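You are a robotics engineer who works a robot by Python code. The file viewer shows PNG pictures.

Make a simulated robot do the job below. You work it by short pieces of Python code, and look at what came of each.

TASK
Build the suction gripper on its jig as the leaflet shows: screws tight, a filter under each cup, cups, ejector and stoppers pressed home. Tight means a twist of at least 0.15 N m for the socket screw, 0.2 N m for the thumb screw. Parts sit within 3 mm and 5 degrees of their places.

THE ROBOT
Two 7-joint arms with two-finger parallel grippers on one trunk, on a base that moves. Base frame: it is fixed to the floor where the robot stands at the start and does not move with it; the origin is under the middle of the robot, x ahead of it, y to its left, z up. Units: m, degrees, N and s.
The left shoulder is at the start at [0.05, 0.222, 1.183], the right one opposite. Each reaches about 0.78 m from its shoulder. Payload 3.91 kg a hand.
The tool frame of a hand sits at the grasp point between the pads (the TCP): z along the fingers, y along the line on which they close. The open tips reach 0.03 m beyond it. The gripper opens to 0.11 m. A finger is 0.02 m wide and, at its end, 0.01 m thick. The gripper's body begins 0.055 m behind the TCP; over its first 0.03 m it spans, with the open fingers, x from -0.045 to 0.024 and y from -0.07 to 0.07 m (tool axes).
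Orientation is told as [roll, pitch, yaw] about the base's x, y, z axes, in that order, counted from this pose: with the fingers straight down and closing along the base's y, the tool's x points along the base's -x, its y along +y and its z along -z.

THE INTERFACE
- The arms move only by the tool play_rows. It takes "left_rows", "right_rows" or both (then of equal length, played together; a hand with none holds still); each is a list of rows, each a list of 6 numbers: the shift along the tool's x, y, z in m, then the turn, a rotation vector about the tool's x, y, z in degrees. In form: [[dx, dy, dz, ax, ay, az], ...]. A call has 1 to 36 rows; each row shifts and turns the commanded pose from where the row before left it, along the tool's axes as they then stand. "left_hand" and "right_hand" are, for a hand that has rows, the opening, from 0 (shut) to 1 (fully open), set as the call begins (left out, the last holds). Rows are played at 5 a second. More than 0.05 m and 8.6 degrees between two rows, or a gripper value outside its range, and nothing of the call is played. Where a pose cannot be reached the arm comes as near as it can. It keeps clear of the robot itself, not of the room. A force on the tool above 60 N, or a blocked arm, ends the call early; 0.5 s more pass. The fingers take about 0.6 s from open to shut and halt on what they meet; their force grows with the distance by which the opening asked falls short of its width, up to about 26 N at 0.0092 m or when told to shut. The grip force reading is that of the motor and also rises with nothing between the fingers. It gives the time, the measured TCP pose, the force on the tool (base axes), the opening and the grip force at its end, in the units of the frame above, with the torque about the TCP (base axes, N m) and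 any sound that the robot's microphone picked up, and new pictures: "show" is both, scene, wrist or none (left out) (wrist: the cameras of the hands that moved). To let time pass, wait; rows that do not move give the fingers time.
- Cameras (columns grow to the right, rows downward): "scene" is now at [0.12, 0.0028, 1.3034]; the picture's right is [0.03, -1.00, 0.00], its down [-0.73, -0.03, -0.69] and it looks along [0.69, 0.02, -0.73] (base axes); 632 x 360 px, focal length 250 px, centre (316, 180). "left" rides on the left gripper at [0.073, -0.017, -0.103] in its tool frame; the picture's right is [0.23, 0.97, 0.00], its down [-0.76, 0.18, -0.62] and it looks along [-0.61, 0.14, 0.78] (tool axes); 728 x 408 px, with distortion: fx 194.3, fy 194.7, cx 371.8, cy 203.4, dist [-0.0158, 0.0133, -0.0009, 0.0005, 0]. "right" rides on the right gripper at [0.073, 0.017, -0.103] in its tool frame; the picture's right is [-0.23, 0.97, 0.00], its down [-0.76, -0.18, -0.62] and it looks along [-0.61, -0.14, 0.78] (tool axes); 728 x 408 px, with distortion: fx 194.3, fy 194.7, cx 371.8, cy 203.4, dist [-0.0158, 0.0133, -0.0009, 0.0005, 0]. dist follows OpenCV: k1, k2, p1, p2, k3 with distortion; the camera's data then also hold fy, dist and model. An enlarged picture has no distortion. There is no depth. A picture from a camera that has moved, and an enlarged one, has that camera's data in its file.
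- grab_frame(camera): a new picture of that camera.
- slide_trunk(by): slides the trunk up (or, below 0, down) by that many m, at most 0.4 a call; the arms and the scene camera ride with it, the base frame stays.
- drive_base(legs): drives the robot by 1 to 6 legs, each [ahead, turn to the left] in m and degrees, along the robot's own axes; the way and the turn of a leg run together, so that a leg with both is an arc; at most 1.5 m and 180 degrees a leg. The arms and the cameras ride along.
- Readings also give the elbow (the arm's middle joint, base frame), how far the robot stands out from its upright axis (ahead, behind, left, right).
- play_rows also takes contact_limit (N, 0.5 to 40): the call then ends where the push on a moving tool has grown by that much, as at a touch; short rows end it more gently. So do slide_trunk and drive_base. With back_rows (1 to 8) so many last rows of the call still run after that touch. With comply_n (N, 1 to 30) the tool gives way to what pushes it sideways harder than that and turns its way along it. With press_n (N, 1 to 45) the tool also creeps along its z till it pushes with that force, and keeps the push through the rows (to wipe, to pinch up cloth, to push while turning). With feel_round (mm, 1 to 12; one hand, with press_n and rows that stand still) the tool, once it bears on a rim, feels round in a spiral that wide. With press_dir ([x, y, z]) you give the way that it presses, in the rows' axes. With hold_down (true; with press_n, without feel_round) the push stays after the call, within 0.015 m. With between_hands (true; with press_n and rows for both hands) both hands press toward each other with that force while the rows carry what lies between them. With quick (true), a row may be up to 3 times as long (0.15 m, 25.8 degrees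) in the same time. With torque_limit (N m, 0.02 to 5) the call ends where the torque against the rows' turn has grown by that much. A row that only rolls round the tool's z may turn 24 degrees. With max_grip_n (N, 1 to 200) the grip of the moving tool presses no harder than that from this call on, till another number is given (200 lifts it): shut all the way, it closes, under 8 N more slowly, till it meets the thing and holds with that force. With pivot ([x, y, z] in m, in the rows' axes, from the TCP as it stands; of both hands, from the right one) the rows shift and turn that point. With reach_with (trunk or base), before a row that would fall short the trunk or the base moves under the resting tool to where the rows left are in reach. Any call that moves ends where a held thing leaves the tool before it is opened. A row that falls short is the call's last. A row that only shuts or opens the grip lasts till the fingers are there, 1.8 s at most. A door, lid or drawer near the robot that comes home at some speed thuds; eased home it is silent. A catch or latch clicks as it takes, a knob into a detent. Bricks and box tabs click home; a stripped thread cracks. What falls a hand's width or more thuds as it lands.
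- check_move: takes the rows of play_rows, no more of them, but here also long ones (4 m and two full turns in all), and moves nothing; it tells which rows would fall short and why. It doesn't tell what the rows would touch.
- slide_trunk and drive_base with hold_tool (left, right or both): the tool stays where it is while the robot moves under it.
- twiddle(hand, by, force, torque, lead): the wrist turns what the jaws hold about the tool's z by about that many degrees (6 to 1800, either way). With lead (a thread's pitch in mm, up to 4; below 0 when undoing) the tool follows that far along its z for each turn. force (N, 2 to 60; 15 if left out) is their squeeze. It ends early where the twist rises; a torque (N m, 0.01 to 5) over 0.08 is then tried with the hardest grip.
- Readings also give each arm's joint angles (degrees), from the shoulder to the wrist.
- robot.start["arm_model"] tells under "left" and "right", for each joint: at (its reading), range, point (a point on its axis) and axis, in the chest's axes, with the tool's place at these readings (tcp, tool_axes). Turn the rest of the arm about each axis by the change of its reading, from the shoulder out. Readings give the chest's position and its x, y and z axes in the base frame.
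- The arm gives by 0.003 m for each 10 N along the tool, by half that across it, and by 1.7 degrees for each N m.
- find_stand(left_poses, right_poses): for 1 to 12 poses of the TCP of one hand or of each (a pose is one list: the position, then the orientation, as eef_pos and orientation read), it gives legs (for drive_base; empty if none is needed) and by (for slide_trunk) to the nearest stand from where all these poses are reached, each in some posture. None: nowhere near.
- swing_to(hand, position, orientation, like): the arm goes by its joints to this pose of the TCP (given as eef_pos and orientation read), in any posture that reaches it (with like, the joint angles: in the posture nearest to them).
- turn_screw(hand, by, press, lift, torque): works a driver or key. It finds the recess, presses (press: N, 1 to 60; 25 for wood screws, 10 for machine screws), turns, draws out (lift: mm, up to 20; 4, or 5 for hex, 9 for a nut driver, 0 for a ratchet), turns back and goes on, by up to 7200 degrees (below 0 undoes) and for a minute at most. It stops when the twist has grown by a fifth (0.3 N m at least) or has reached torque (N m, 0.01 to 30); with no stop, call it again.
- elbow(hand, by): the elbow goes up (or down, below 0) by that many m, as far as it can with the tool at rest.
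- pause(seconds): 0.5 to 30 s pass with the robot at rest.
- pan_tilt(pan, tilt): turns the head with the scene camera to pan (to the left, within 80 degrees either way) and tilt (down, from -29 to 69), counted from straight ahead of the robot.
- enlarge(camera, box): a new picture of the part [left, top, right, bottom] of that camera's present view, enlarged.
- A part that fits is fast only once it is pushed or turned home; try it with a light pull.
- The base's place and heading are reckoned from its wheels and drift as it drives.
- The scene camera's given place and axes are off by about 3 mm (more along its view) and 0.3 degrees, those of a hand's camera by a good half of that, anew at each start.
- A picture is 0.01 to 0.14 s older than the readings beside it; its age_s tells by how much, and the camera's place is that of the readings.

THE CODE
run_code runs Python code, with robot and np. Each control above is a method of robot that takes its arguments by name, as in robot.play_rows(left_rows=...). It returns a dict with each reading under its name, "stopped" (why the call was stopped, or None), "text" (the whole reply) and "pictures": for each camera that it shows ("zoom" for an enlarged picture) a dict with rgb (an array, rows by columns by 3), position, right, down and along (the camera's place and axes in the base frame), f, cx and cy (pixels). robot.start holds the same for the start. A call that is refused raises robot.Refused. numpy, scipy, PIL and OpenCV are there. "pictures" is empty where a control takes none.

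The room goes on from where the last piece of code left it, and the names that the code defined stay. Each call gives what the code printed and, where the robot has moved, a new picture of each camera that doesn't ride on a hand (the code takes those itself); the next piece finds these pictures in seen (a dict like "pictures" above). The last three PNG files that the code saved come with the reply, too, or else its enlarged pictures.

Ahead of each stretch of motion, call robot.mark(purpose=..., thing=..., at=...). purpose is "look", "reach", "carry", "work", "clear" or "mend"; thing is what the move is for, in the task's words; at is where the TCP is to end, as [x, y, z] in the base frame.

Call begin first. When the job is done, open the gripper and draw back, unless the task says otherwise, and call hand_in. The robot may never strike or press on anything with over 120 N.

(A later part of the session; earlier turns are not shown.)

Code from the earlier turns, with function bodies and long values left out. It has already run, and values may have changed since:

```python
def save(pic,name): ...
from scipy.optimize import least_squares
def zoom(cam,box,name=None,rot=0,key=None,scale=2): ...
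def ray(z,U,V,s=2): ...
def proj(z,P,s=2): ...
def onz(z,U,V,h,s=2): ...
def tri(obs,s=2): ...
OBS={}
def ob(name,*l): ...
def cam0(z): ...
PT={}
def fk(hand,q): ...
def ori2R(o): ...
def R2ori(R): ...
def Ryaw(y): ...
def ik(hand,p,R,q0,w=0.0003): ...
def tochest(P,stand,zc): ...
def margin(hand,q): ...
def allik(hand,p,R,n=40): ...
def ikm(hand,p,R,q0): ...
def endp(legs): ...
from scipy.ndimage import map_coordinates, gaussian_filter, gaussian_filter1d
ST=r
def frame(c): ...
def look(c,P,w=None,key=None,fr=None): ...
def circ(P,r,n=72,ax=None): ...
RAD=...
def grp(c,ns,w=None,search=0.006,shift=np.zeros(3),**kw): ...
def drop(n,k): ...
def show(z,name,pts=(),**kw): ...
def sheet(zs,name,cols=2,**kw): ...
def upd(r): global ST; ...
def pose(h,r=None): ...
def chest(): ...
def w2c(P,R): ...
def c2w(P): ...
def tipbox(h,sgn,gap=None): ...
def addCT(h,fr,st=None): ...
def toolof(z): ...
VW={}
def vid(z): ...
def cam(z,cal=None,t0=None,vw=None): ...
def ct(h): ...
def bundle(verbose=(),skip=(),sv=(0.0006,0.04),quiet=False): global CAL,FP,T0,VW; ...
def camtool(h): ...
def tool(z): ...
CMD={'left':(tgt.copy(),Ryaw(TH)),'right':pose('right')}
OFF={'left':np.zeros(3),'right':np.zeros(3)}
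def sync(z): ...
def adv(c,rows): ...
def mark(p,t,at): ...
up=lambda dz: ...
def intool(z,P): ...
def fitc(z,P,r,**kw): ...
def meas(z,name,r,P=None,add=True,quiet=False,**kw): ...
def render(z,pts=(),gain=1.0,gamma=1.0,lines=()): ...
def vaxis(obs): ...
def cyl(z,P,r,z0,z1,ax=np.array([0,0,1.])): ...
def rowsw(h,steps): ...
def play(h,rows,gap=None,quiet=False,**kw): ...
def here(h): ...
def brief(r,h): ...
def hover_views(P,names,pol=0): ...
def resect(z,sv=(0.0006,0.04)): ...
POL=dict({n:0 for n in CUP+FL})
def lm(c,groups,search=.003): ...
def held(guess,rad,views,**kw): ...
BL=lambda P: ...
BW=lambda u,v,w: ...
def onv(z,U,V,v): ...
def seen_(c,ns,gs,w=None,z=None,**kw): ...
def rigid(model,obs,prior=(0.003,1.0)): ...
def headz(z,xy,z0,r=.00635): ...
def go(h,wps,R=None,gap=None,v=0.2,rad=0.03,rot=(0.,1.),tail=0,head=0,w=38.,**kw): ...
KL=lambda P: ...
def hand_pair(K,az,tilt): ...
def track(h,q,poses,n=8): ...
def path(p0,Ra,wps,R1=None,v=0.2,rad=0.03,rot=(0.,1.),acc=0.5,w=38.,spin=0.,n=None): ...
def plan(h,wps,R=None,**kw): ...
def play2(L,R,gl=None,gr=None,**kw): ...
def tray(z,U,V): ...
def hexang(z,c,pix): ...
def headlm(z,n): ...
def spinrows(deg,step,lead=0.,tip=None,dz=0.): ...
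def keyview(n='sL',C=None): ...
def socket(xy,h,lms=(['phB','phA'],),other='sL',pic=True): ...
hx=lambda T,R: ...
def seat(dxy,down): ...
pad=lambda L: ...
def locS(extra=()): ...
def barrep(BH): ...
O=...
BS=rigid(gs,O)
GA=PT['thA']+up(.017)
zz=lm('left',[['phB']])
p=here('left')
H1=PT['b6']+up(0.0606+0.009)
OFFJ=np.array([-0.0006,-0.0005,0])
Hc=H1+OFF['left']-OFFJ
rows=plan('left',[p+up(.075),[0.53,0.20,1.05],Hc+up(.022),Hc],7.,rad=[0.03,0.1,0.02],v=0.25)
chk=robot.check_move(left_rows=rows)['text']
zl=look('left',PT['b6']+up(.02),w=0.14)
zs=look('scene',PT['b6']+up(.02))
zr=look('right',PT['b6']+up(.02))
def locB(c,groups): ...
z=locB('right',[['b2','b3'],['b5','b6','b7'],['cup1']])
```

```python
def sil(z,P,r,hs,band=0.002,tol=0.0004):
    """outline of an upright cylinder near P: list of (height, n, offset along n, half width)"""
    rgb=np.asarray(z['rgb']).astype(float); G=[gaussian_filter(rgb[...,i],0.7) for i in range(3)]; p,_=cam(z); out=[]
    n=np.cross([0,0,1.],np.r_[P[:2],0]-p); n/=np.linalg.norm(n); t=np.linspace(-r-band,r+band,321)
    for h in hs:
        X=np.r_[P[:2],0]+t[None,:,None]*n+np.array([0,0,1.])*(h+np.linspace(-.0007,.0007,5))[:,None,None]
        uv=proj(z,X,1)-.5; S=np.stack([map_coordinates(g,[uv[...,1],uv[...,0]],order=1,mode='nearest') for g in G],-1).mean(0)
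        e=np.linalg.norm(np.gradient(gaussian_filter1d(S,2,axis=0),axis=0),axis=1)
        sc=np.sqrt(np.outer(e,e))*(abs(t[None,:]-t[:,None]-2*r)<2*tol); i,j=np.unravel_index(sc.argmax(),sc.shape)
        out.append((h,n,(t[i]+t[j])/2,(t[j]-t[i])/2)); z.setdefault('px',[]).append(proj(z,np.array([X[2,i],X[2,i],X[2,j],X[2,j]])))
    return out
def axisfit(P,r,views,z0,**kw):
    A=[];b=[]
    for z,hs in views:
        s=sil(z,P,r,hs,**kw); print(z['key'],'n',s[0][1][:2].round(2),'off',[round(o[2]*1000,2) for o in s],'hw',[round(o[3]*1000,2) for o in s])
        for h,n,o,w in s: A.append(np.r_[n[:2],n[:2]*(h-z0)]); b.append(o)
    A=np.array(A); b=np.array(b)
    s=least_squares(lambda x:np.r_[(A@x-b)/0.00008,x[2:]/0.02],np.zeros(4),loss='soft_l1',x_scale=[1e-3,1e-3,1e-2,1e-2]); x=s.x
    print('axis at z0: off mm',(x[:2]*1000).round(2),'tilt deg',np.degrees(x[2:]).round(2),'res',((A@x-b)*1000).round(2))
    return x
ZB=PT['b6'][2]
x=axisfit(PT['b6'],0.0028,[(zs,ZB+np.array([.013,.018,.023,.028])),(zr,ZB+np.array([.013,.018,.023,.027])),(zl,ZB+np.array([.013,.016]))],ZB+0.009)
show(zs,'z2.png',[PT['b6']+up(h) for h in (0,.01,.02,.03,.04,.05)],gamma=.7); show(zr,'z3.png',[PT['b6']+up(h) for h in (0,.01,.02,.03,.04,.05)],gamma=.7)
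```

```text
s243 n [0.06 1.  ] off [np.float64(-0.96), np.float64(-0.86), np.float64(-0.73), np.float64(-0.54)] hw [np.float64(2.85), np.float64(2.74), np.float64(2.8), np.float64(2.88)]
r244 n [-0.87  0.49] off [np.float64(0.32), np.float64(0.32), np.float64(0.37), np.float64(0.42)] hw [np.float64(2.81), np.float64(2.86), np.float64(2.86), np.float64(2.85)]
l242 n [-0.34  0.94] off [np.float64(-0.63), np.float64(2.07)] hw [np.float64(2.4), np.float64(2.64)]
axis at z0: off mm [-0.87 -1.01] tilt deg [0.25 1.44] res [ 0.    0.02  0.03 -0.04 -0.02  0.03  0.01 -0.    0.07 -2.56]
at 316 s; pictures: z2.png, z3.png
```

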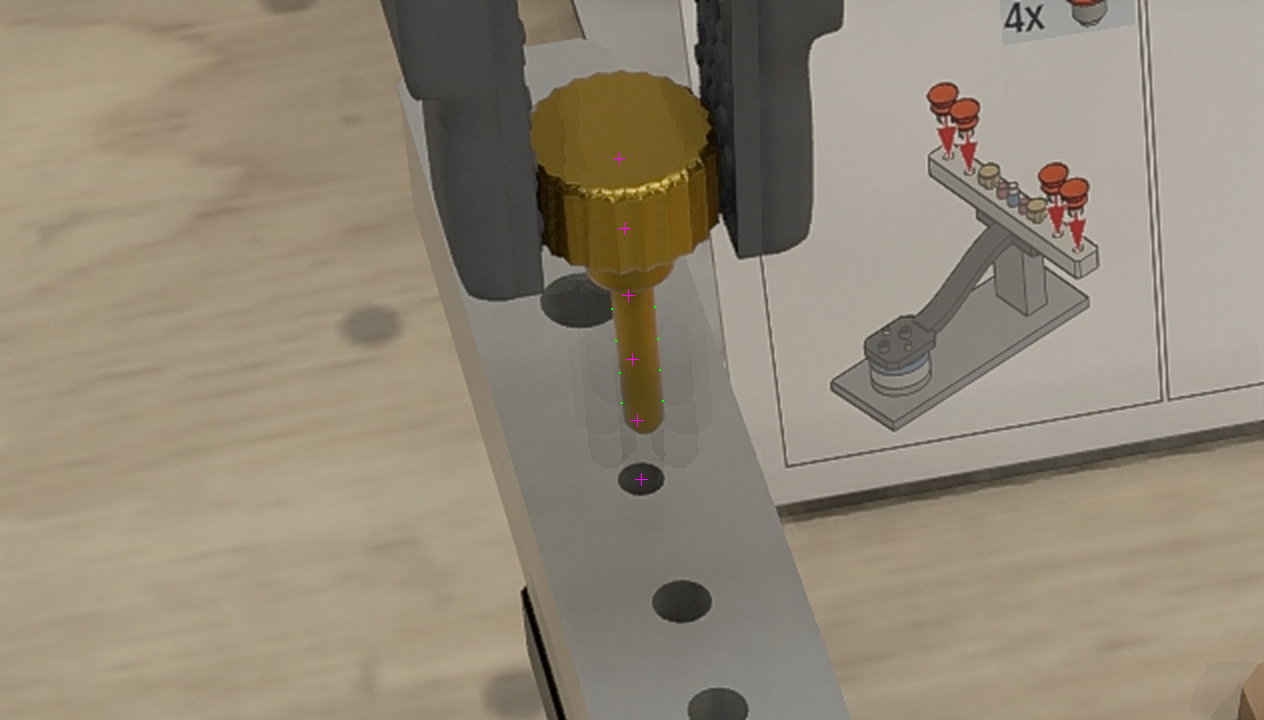

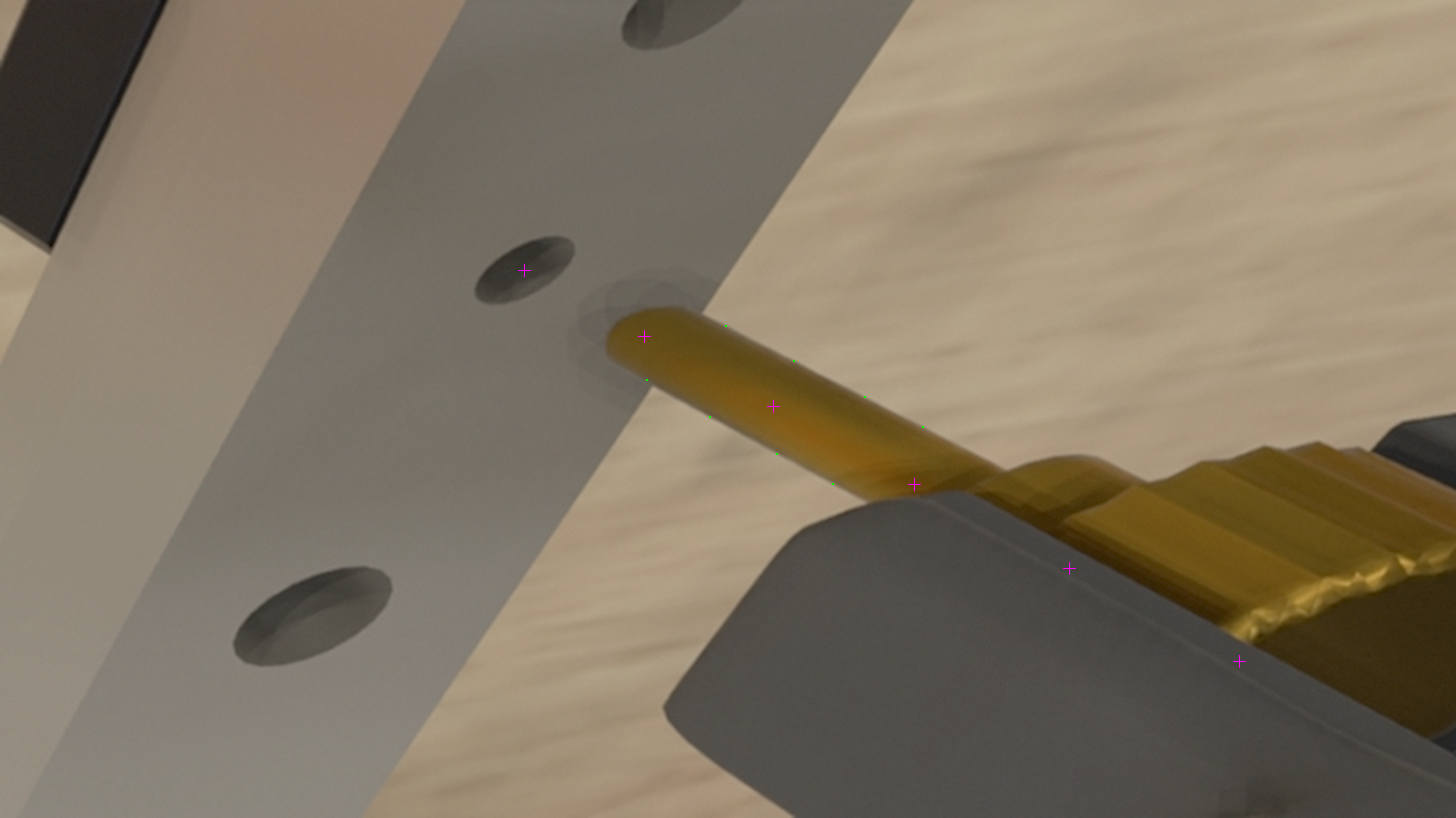

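```python
c1=np.array([.00087,.00095,0])
steps=[c1*.6+up(-.003),c1*.4+up(-.003),up(-.002),up(-.003),up(-.004),up(-.004)+[0,-.0002,0],up(-.004)+[0,-.0003,0],up(-.004)+[0,-.0002,0],up(-.003),up(-.002),up(-.002),up(-.002)]
p0=here('left')
mark('carry','thumb screw',p0+c1+up(-.032))
play('left',rowsw('left',steps),contact_limit=4)
print(here('left'),here('left')-p0)
zs=look('scene',PT['b6']+up(.01)); show(zs,'z2.png',[PT['b6']+up(h) for h in (0,.01,.02)],gamma=.7)
zr=look('right',PT['b6']+up(.01)); show(zr,'z3.png',[PT['b6']+up(h) for h in (0,.005,.01,.02)],gamma=.7)
```

```text
t 318.6 left [0.6375, -0.0929, 1.0259] [0.3, 0.0, 6.8] F [-0.2, -1.0, -0.1] T [0.12, 0.01, -0.03] gap 0.0239 grip 26.1 q [89.0, 16.5, -82.5, 87.9, 88.7, -97.4, 85.7] chest z 1.1823
   >> left joints allow a turn about the tool's z of: [250.0, -90.0] | stopped in row 12 (left hand): the force on the tool changed by as much as was asked; the commanded pose now lies on the row's line, as far along as the tool got
[ 0.6384 -0.0928  1.0259] [ 0.0009  0.0002 -0.0317]
at 319 s; pictures: scene, z2.png, z3.png
```

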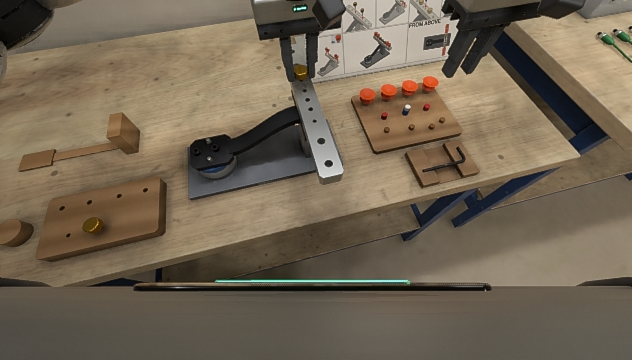

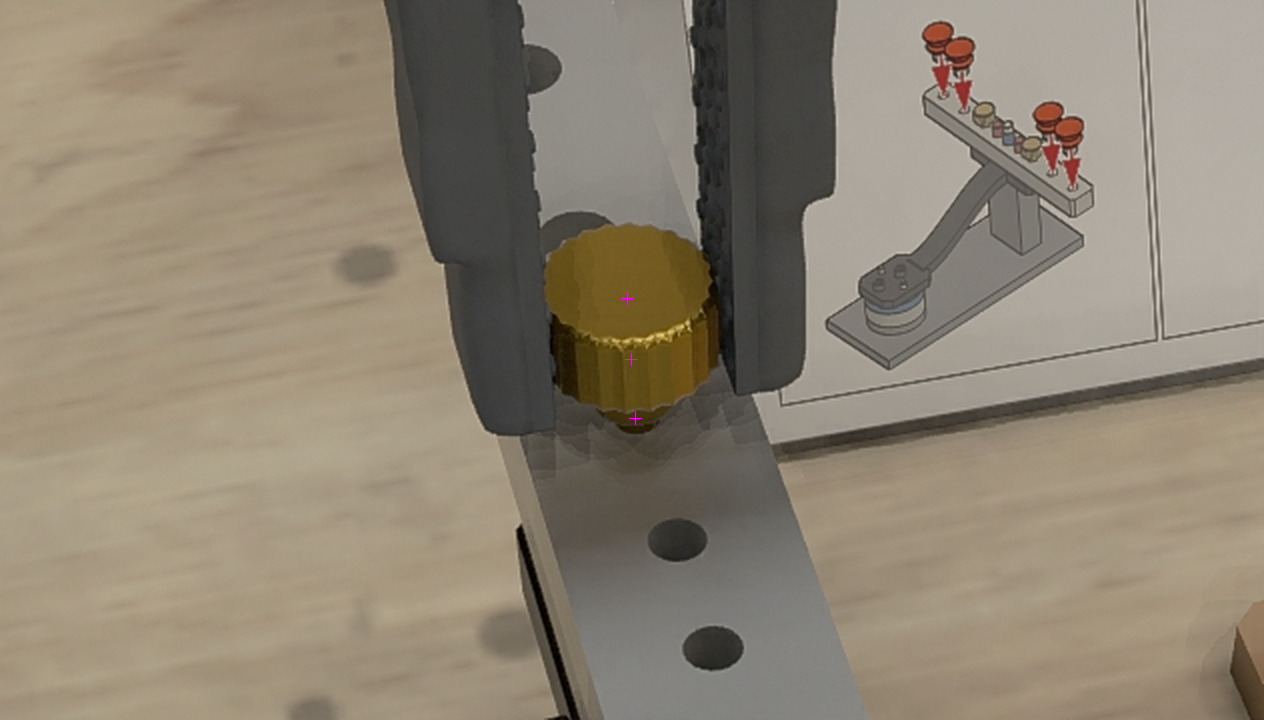

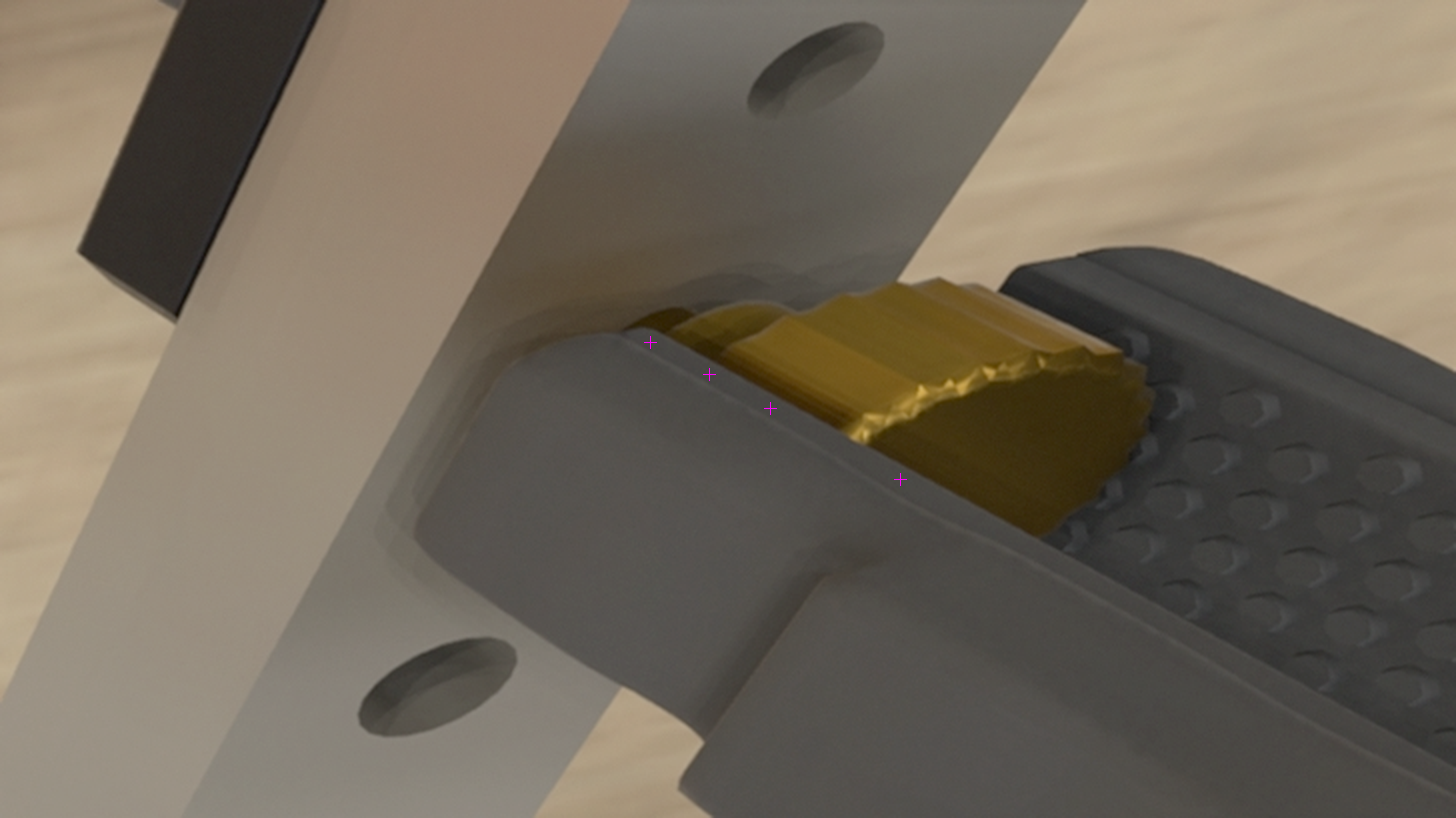

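```python
O3=np.zeros(3)
def knobz(n):
    z=look('scene',PT[n]+up(.02)); z2=look('right',PT[n]+up(.015)); return z,z2
mark('work','thumb screw',here('left')+up(-.004))
z_start=here('left')[2]
r=play('left',spinrows(240,20,tip=O3),press_n=3,torque_limit=0.15)
print(here('left'))
zs,zr=knobz('b6'); show(zs,'z2.png',[PT['b6']+up(h) for h in (0,.01,.02)],gamma=.7); show(zr,'z3.png',[PT['b6']+up(h) for h in (0,.005,.01,.02)],gamma=.7)
```

```text
t 321.7 left [0.637, -0.0929, 1.0249] [0.1, 0.1, 126.5] F [-3.2, 0.6, 2.1] T [0.01, 0.1, 0.0] gap 0.0239 grip 25.9 q [86.9, 16.5, -79.9, 88.1, 86.7, -99.0, -154.9] chest z 1.1827
   >> left joints allow a turn about the tool's z of: [10.0, -330.0]
[ 0.6384 -0.0928  1.0249]
at 322 s; pictures: scene, z2.png, z3.png
```

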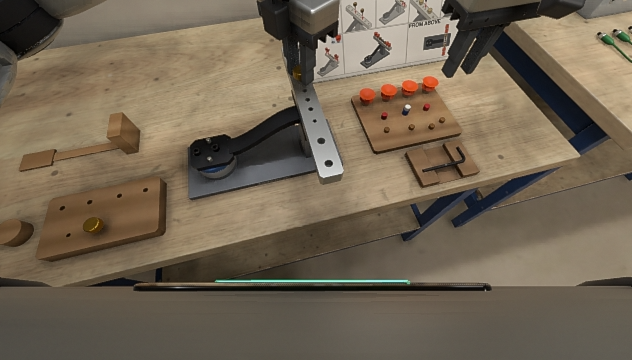

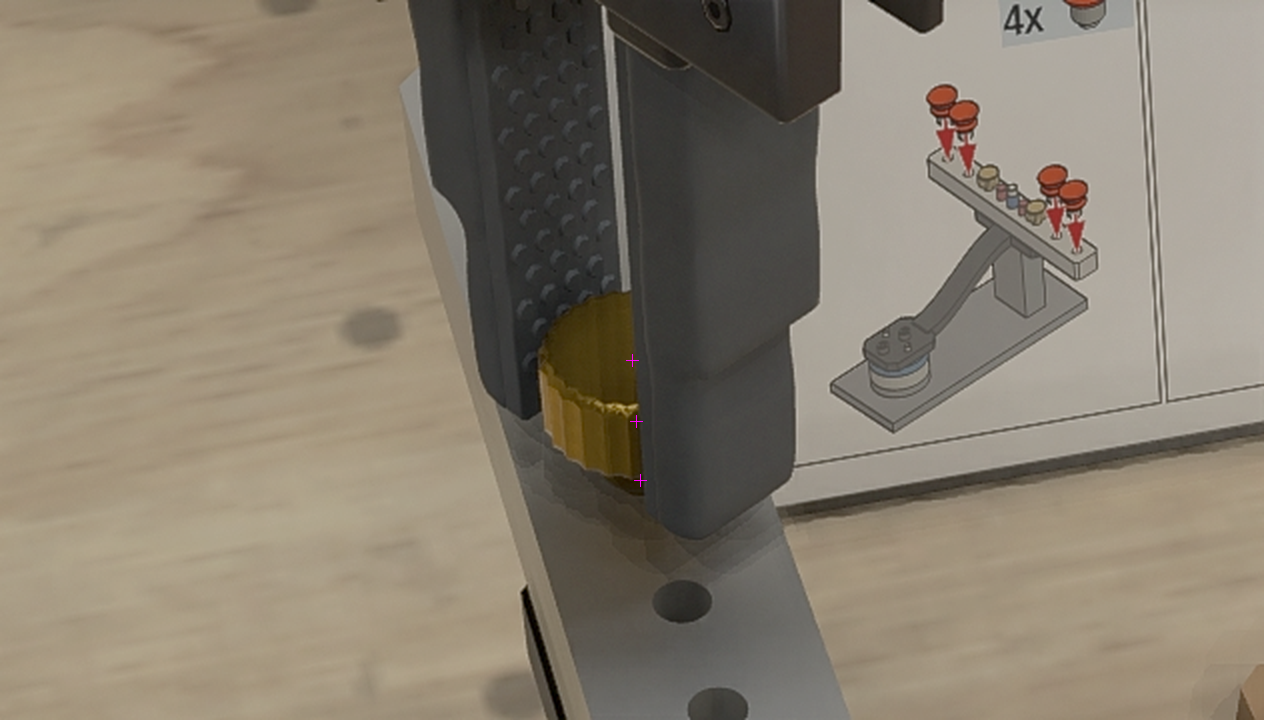

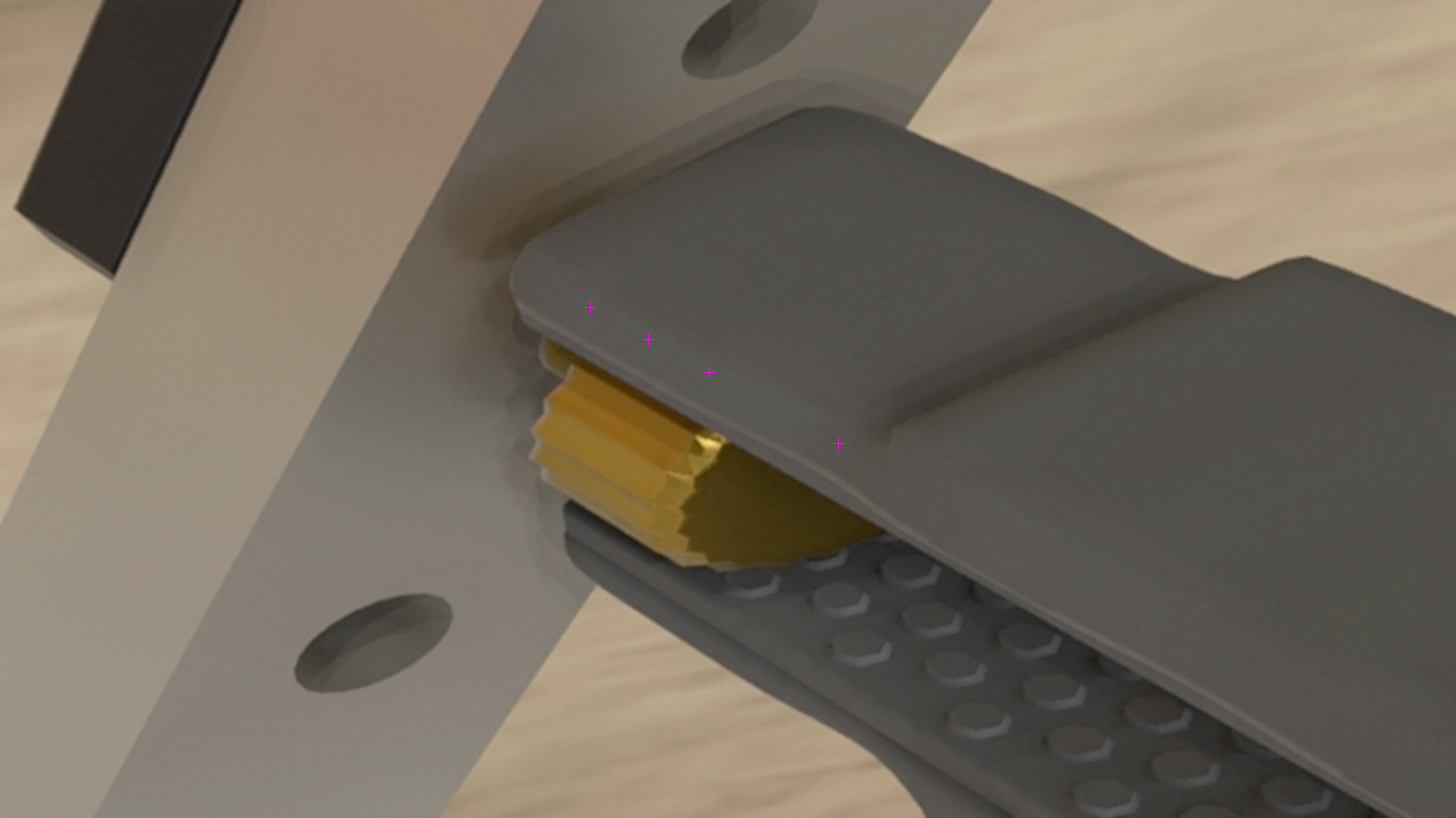

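```python
def stroke(deg=312,lim=0.12):
    q7=ST['left_joint angles'][6]; back=min(deg,158-q7)
    play('left',[[0]*6]*2+spinrows(-back,24,tip=O3),gap=0.034,quiet=True)
    play('left',[[0]*6],gap=0,quiet=True); F0=ST['left_wrist_force']
    r=play('left',spinrows(min(deg,ST['left_joint angles'][6]+156),20,lead=0.001,tip=O3),torque_limit=lim)
    print('  F after regrip',F0); return r
for i in range(3):
    r=stroke()
    if r['stopped'] or abs(r['left_ft_torque'][2])>0.12: break
print(here('left'))
zs,zr=knobz('b6'); show(zs,'z2.png',[PT['b6']+up(h) for h in (0,.01,.02)],gamma=.7); show(zr,'z3.png',[PT['b6']+up(h) for h in (0,.005,.01,.02)],gamma=.7)
```

```text
t 330.0 left [0.6375, -0.0933, 1.0242] [-0.1, -0.1, 126.7] F [-4.1, 1.3, 1.1] T [0.04, 0.01, 0.0] gap 0.0232 grip 26.0 q [87.8, 16.4, -81.2, 87.8, 87.5, -98.2, -154.6] chest z 1.1828
   >> left joints allow a turn about the tool's z of: [10.0, -330.0]
  F after regrip [-1.1, 0.3, 0.1]
t 338.3 left [0.6372, -0.0926, 1.0211] [0.0, -0.1, 126.6] F [0.3, -0.6, 1.8] T [-0.01, 0.01, 0.02] gap 0.0236 grip 25.8 q [87.5, 16.6, -81.7, 88.1, 87.4, -97.5, -154.7] chest z 1.1851
   >> left joints allow a turn about the tool's z of: [10.0, -330.0]
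  F after regrip [-2.6, -0.4, -0.1]
t 346.3 left [0.6383, -0.0925, 1.0196] [0.3, 0.1, 126.4] F [-4.4, 1.3, 0.9] T [0.04, 0.0, 0.04] gap 0.0238 grip 26.6 q [86.7, 16.6, -81.1, 88.0, 86.7, -97.8, -155.0] chest z 1.1862
   >> left joints allow a turn about the tool's z of: [10.0, -330.0]
  F after regrip [-1.0, 2.0, 0.5]
[ 0.6384 -0.0928  1.0223]
at 346 s; pictures: scene, z2.png, z3.png
```

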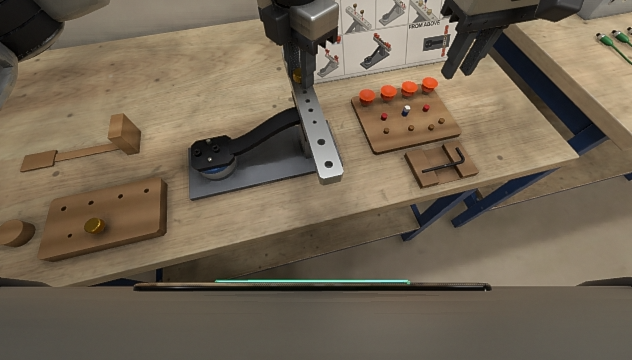

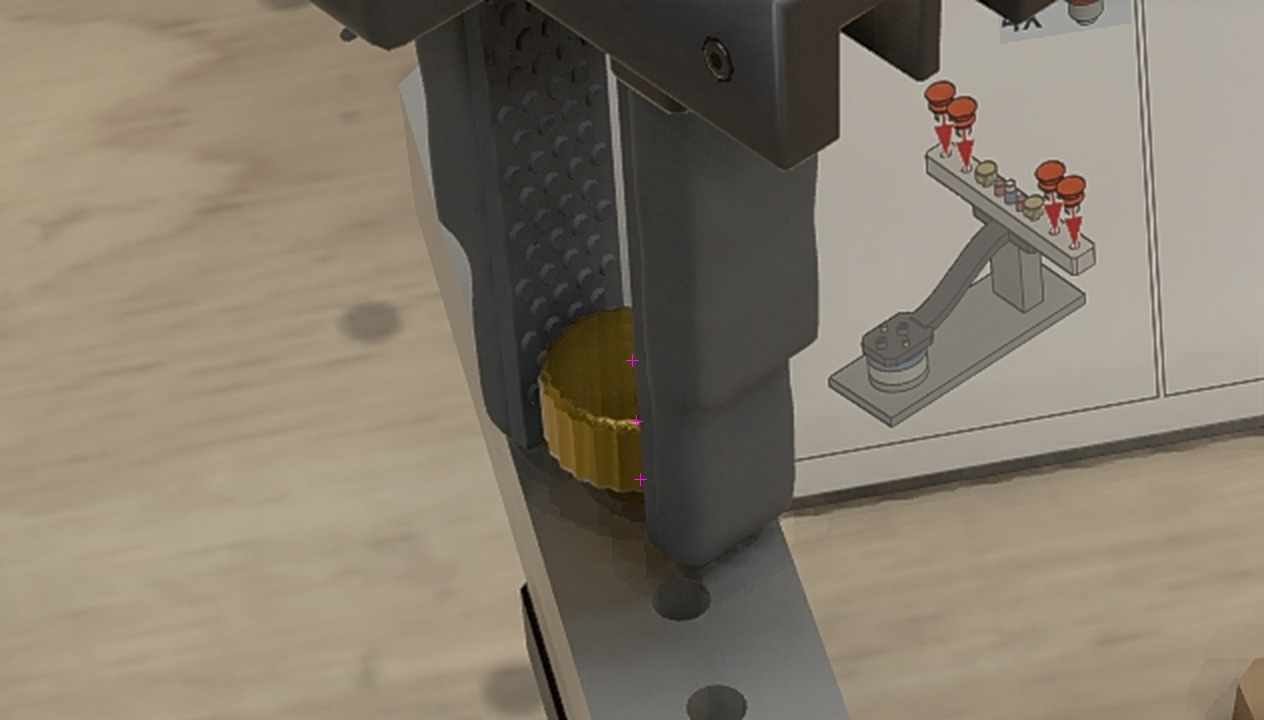

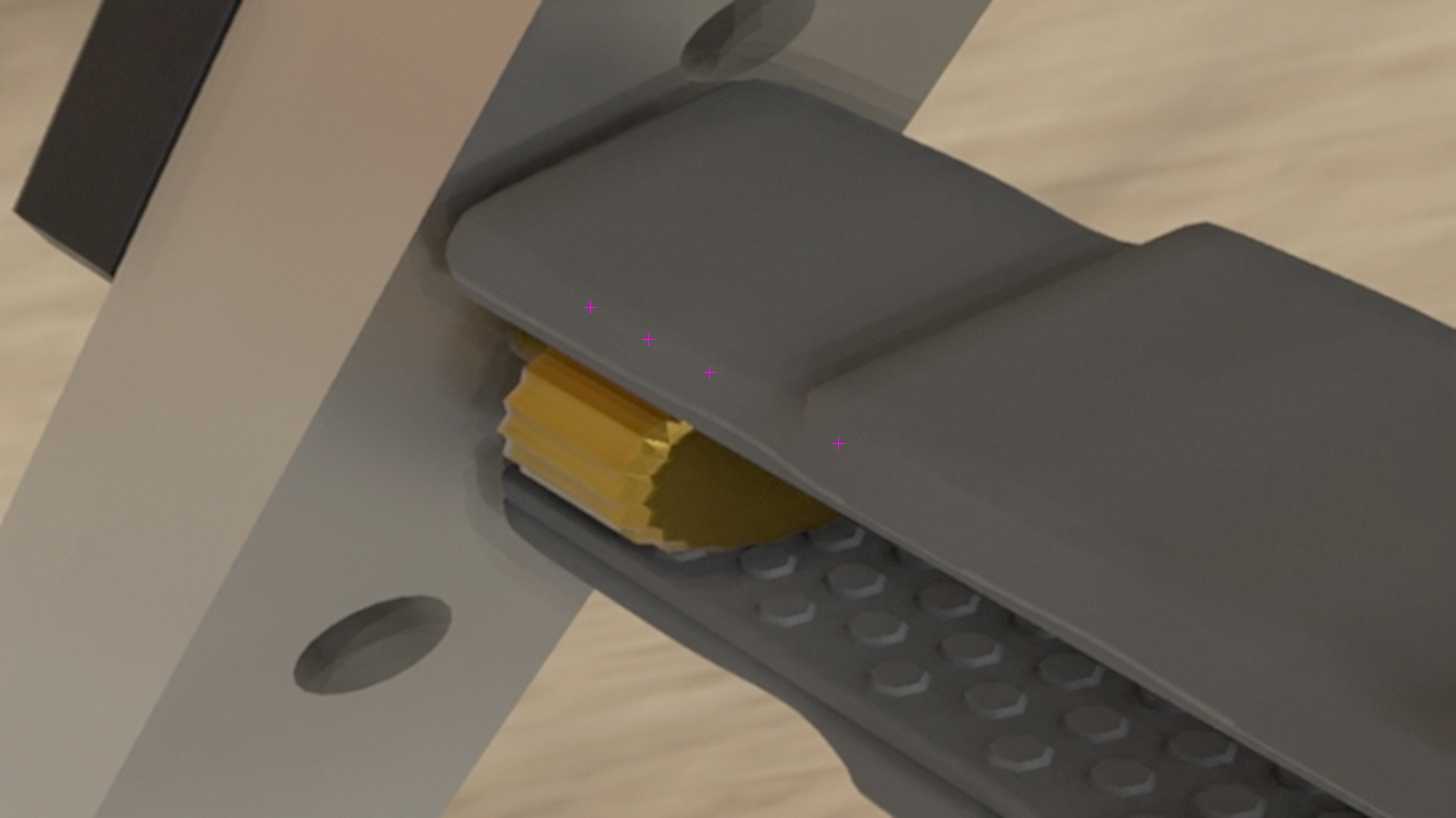

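```python
def stroke(deg=312,lim=0.12,dz=0.):
    q7=ST['left_joint angles'][6]; back=min(deg,158-q7)
    play('left',[[0]*6]*2+spinrows(-back,24,tip=O3,dz=-dz),gap=0.034,quiet=True)
    play('left',[[0]*6],gap=0,quiet=True); F0=ST['left_wrist_force']
    r=play('left',spinrows(min(deg,ST['left_joint angles'][6]+156),20,lead=0.001,tip=O3),torque_limit=lim)
    print('  F after regrip',F0); return r
r=stroke(dz=0.0025)
print(here('left'),r['stopped'])
zs,zr=knobz('b6'); show(zs,'z2.png',[PT['b6']+up(h) for h in (0,.01,.02)],gamma=.7); show(zr,'z3.png',[PT['b6']+up(h) for h in (0,.005,.01,.02)],gamma=.7)
```

```text
CMD reset
t 354.2 left [0.6383, -0.0929, 1.0215] [0.2, 0.2, 156.6] F [0.1, -0.2, 0.0] T [0.02, 0.0, -0.15] gap 0.0234 grip 26.1 q [87.1, 16.6, -81.0, 88.1, 86.9, -97.8, -124.8] chest z 1.1844
   >> left joints allow a turn about the tool's z of: [40.0, -300.0] | stopped in row 16 (left hand): the torque grew by the amount asked; the commanded pose is now the measured one
  F after regrip [-1.2, -0.3, 0.8]
[ 0.6383 -0.0929  1.0215] stopped in row 16 (left hand): the torque grew by the amount asked; the commanded pose is now the measured one
at 354 s; pictures: scene, z2.png, z3.png
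```

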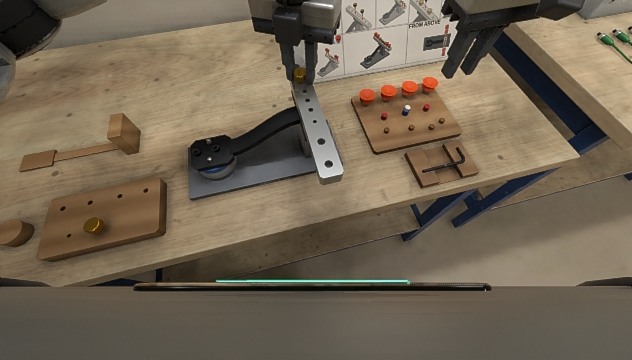

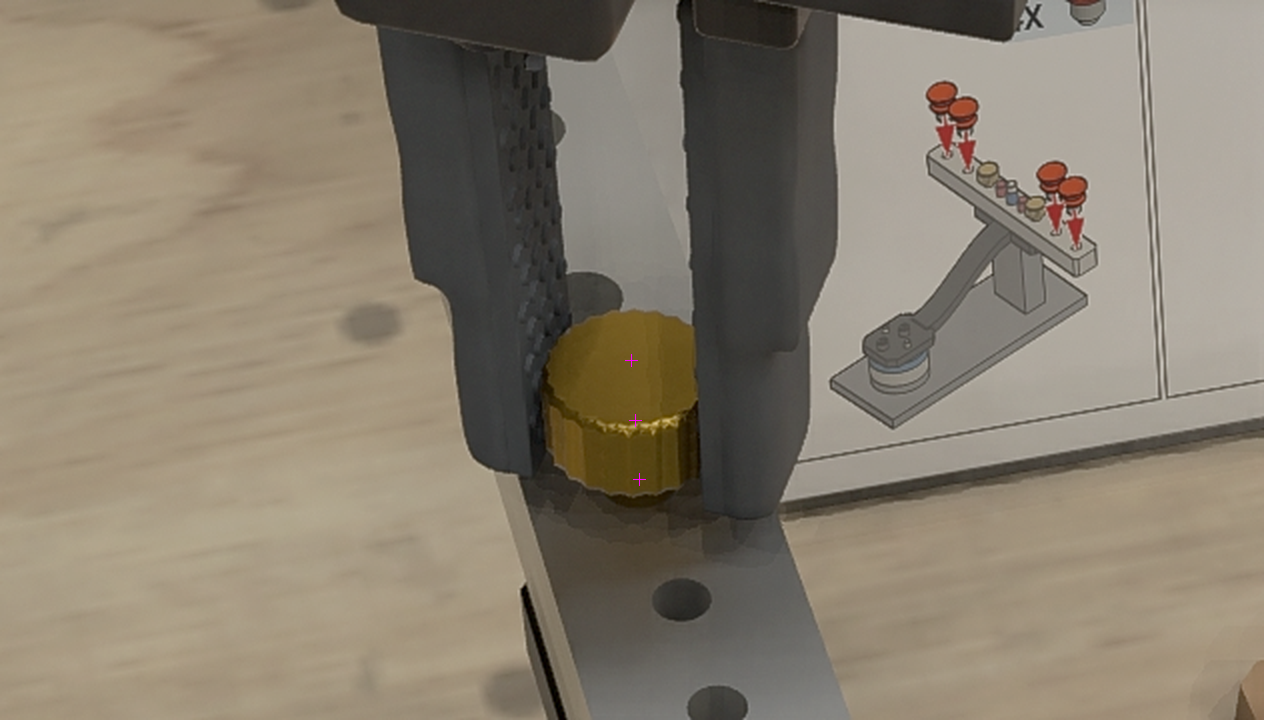

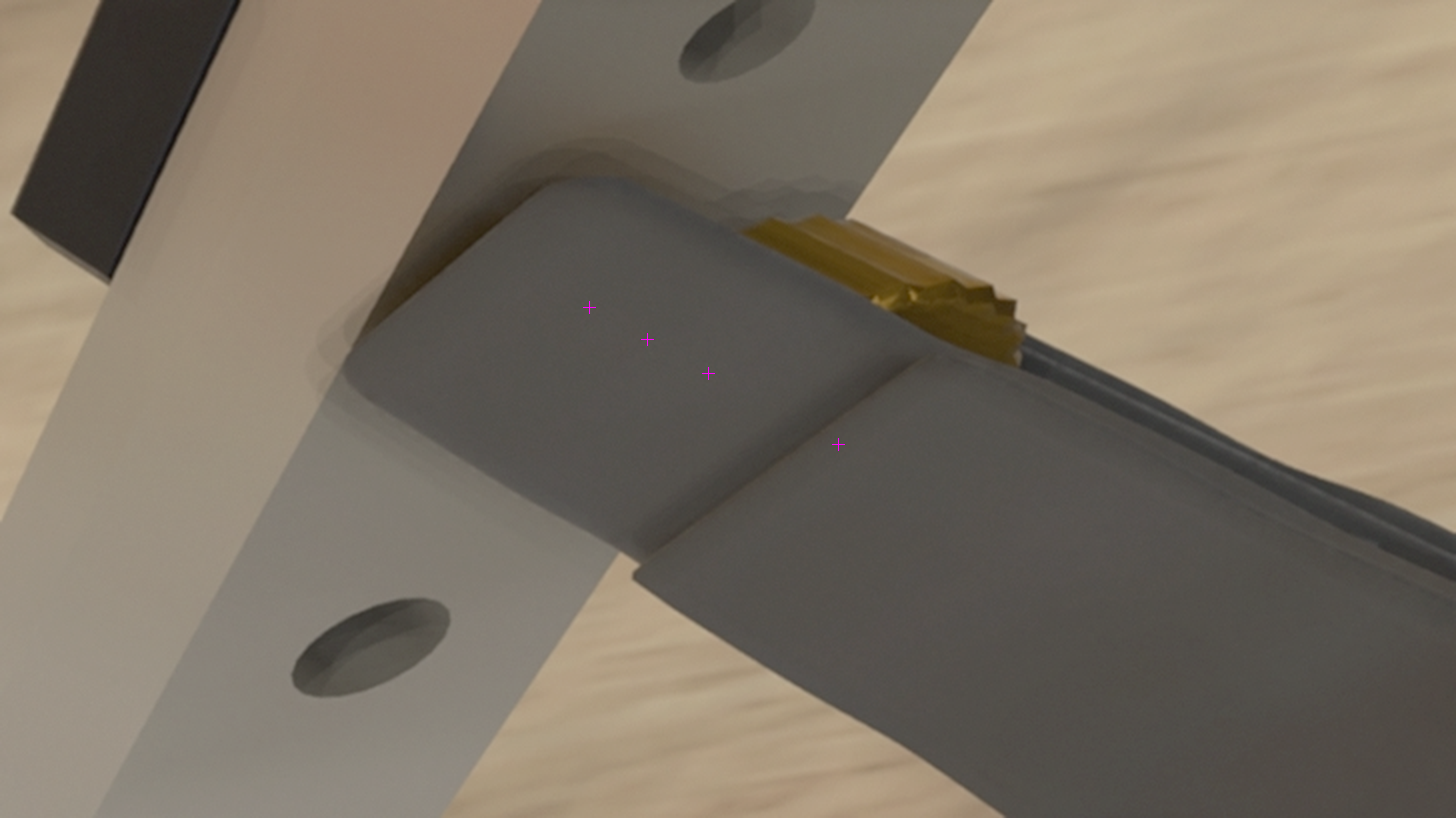

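```python
def tighten(goal=0.28,step=6,maxn=6):
    last=-1
    for i in range(maxn):
        if ST['left_joint angles'][6]-step<-162: print('wrist at its end'); return False
        r=play('left',spinrows(step,3,tip=O3)+[[0]*6]*2,quiet=True); t=r['left_ft_torque'][2]
        print(r['time_s'],'yaw',r['left_orientation'][2],'T',r['left_ft_torque'],'F',r['left_wrist_force'],'gap',r['left_finger_gap'],[l for l in r['text'].split('\n') if 'sound' in l or 'heard' in l])
        if t>=goal: return True
        if t>0.1 and t<last+0.01: print('levels off'); return False
        last=t
    return False
ok=tighten(); print(ok)
```

```text
355.1 yaw 151.1 T [-0.03, -0.01, 0.21] F [-0.2, -0.8, 0.5] gap 0.0234 []
356.0 yaw 145.3 T [0.01, 0.01, 0.26] F [0.3, -0.4, -1.1] gap 0.0234 []
356.9 yaw 139.4 T [-0.05, -0.01, 0.32] F [0.0, -1.1, -0.1] gap 0.0235 []
True
at 357 s; pictures: scene
```

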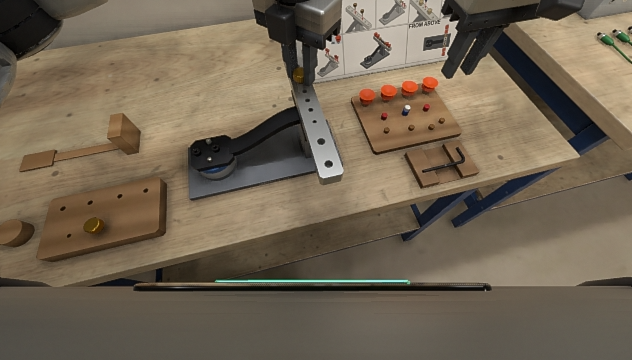

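```python
p=here('left'); yaw=R2ori(CMD['left'][1])[2]; print(p,yaw)
GBt=PT['thB']+up(.017); OFFB=np.array([.0015,-.0003,.0005]); T=GBt+up(.022)-OFFB+OFF['left']
sp=-((277-yaw)%360); print(sp)
rows=plan('left',[p+up(.045),[0.54,0.16,1.03],T+up(.028),T],-83.,rad=[0.025,0.1,0.03],v=0.25,spin=sp,rot=(0.03,0.97),w=41.)
chk=robot.check_move(left_rows=rows)['text']; print(len(rows),chk); assert 'short' not in chk
c=CMD['left']
for i,r in enumerate(rows):
    c=adv(c,[r]); print(i,c[0].round(3),R2ori(c[1]).round(0))
```

```text
[ 0.6383 -0.0929  1.0215] 138.59993333398063
-138.40006666601937
21 every row is in reach
0 [ 0.638 -0.093  1.033] [  0.   0. 139.]
1 [ 0.638 -0.091  1.053] [  0.   0. 144.]
2 [ 0.634 -0.082  1.063] [  0.   0. 148.]
3 [ 0.626 -0.061  1.062] [  0.   0. 155.]
4 [ 0.617 -0.037  1.058] [  0.   0. 163.]
5 [ 0.607 -0.013  1.055] [  0.   0. 171.]
6 [0.598 0.011 1.052] [  0.   0. 179.]
7 [0.589 0.035 1.048] [   0.    0. -173.]
8 [0.579 0.059 1.045] [   0.    0. -165.]
9 [0.57  0.083 1.041] [   0.   -0. -157.]
10 [0.56  0.106 1.036] [   0.   -0. -150.]
11 [0.55  0.13  1.031] [   0.   -0. -142.]
12 [0.539 0.152 1.024] [   0.   -0. -134.]
13 [0.527 0.174 1.017] [   0.   -0. -126.]
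14 [0.515 0.195 1.007] [   0.   -0. -118.]
15 [0.502 0.215 0.997] [   0.   -0. -110.]
16 [0.488 0.234 0.985] [   0.   -0. -102.]
17 [0.475 0.253 0.974] [  0.  -0. -94.]
18 [0.465 0.268 0.958] [  0.  -0. -87.]
19 [0.461 0.274 0.941] [ -0.   0. -83.]
20 [0.461 0.274 0.933] [ -0.   0. -83.]
at 357 s; pictures: scene
```

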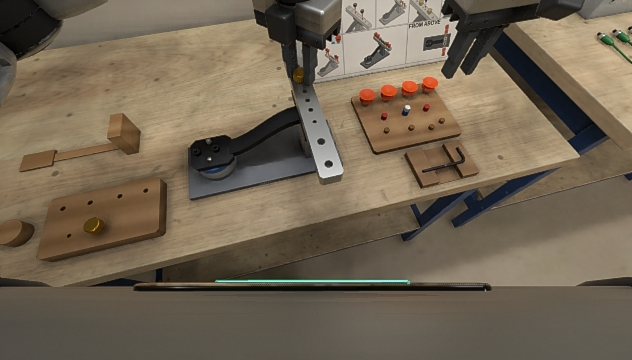

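```python
mark('clear','thumb screw',p+up(.045))
play('left',[[0]*6],gap=0.039,quiet=True)
mark('reach','thumb screw',GBt)
play('left',rows); OFF['left']=OFFB.copy()
zl=look('left',PT['thB']+[.01,.01,0],w=0.2); show(zl,'z1.png',[PT['thB'],PT['phA'],PT['phB']],gamma=.7)
zs,zr=knobz('b6'); show(zr,'z3.png',[PT['b6']+up(h) for h in (0,.005,.01,.02)],gamma=.7)
```

```text
t 362.2 left [0.4593, 0.276, 0.9326] [-0.2, -0.1, -83.2] F [0.3, 0.1, 0.1] T [-0.03, 0.0, -0.06] gap 0.0393 grip 0.0 q [69.7, 105.7, -88.9, 140.7, 79.1, -74.2, -39.0] chest z 1.1841
   >> left joints allow a turn about the tool's z of: [130.0, -210.0]
at 362 s; pictures: scene, z1.png, z3.png
```

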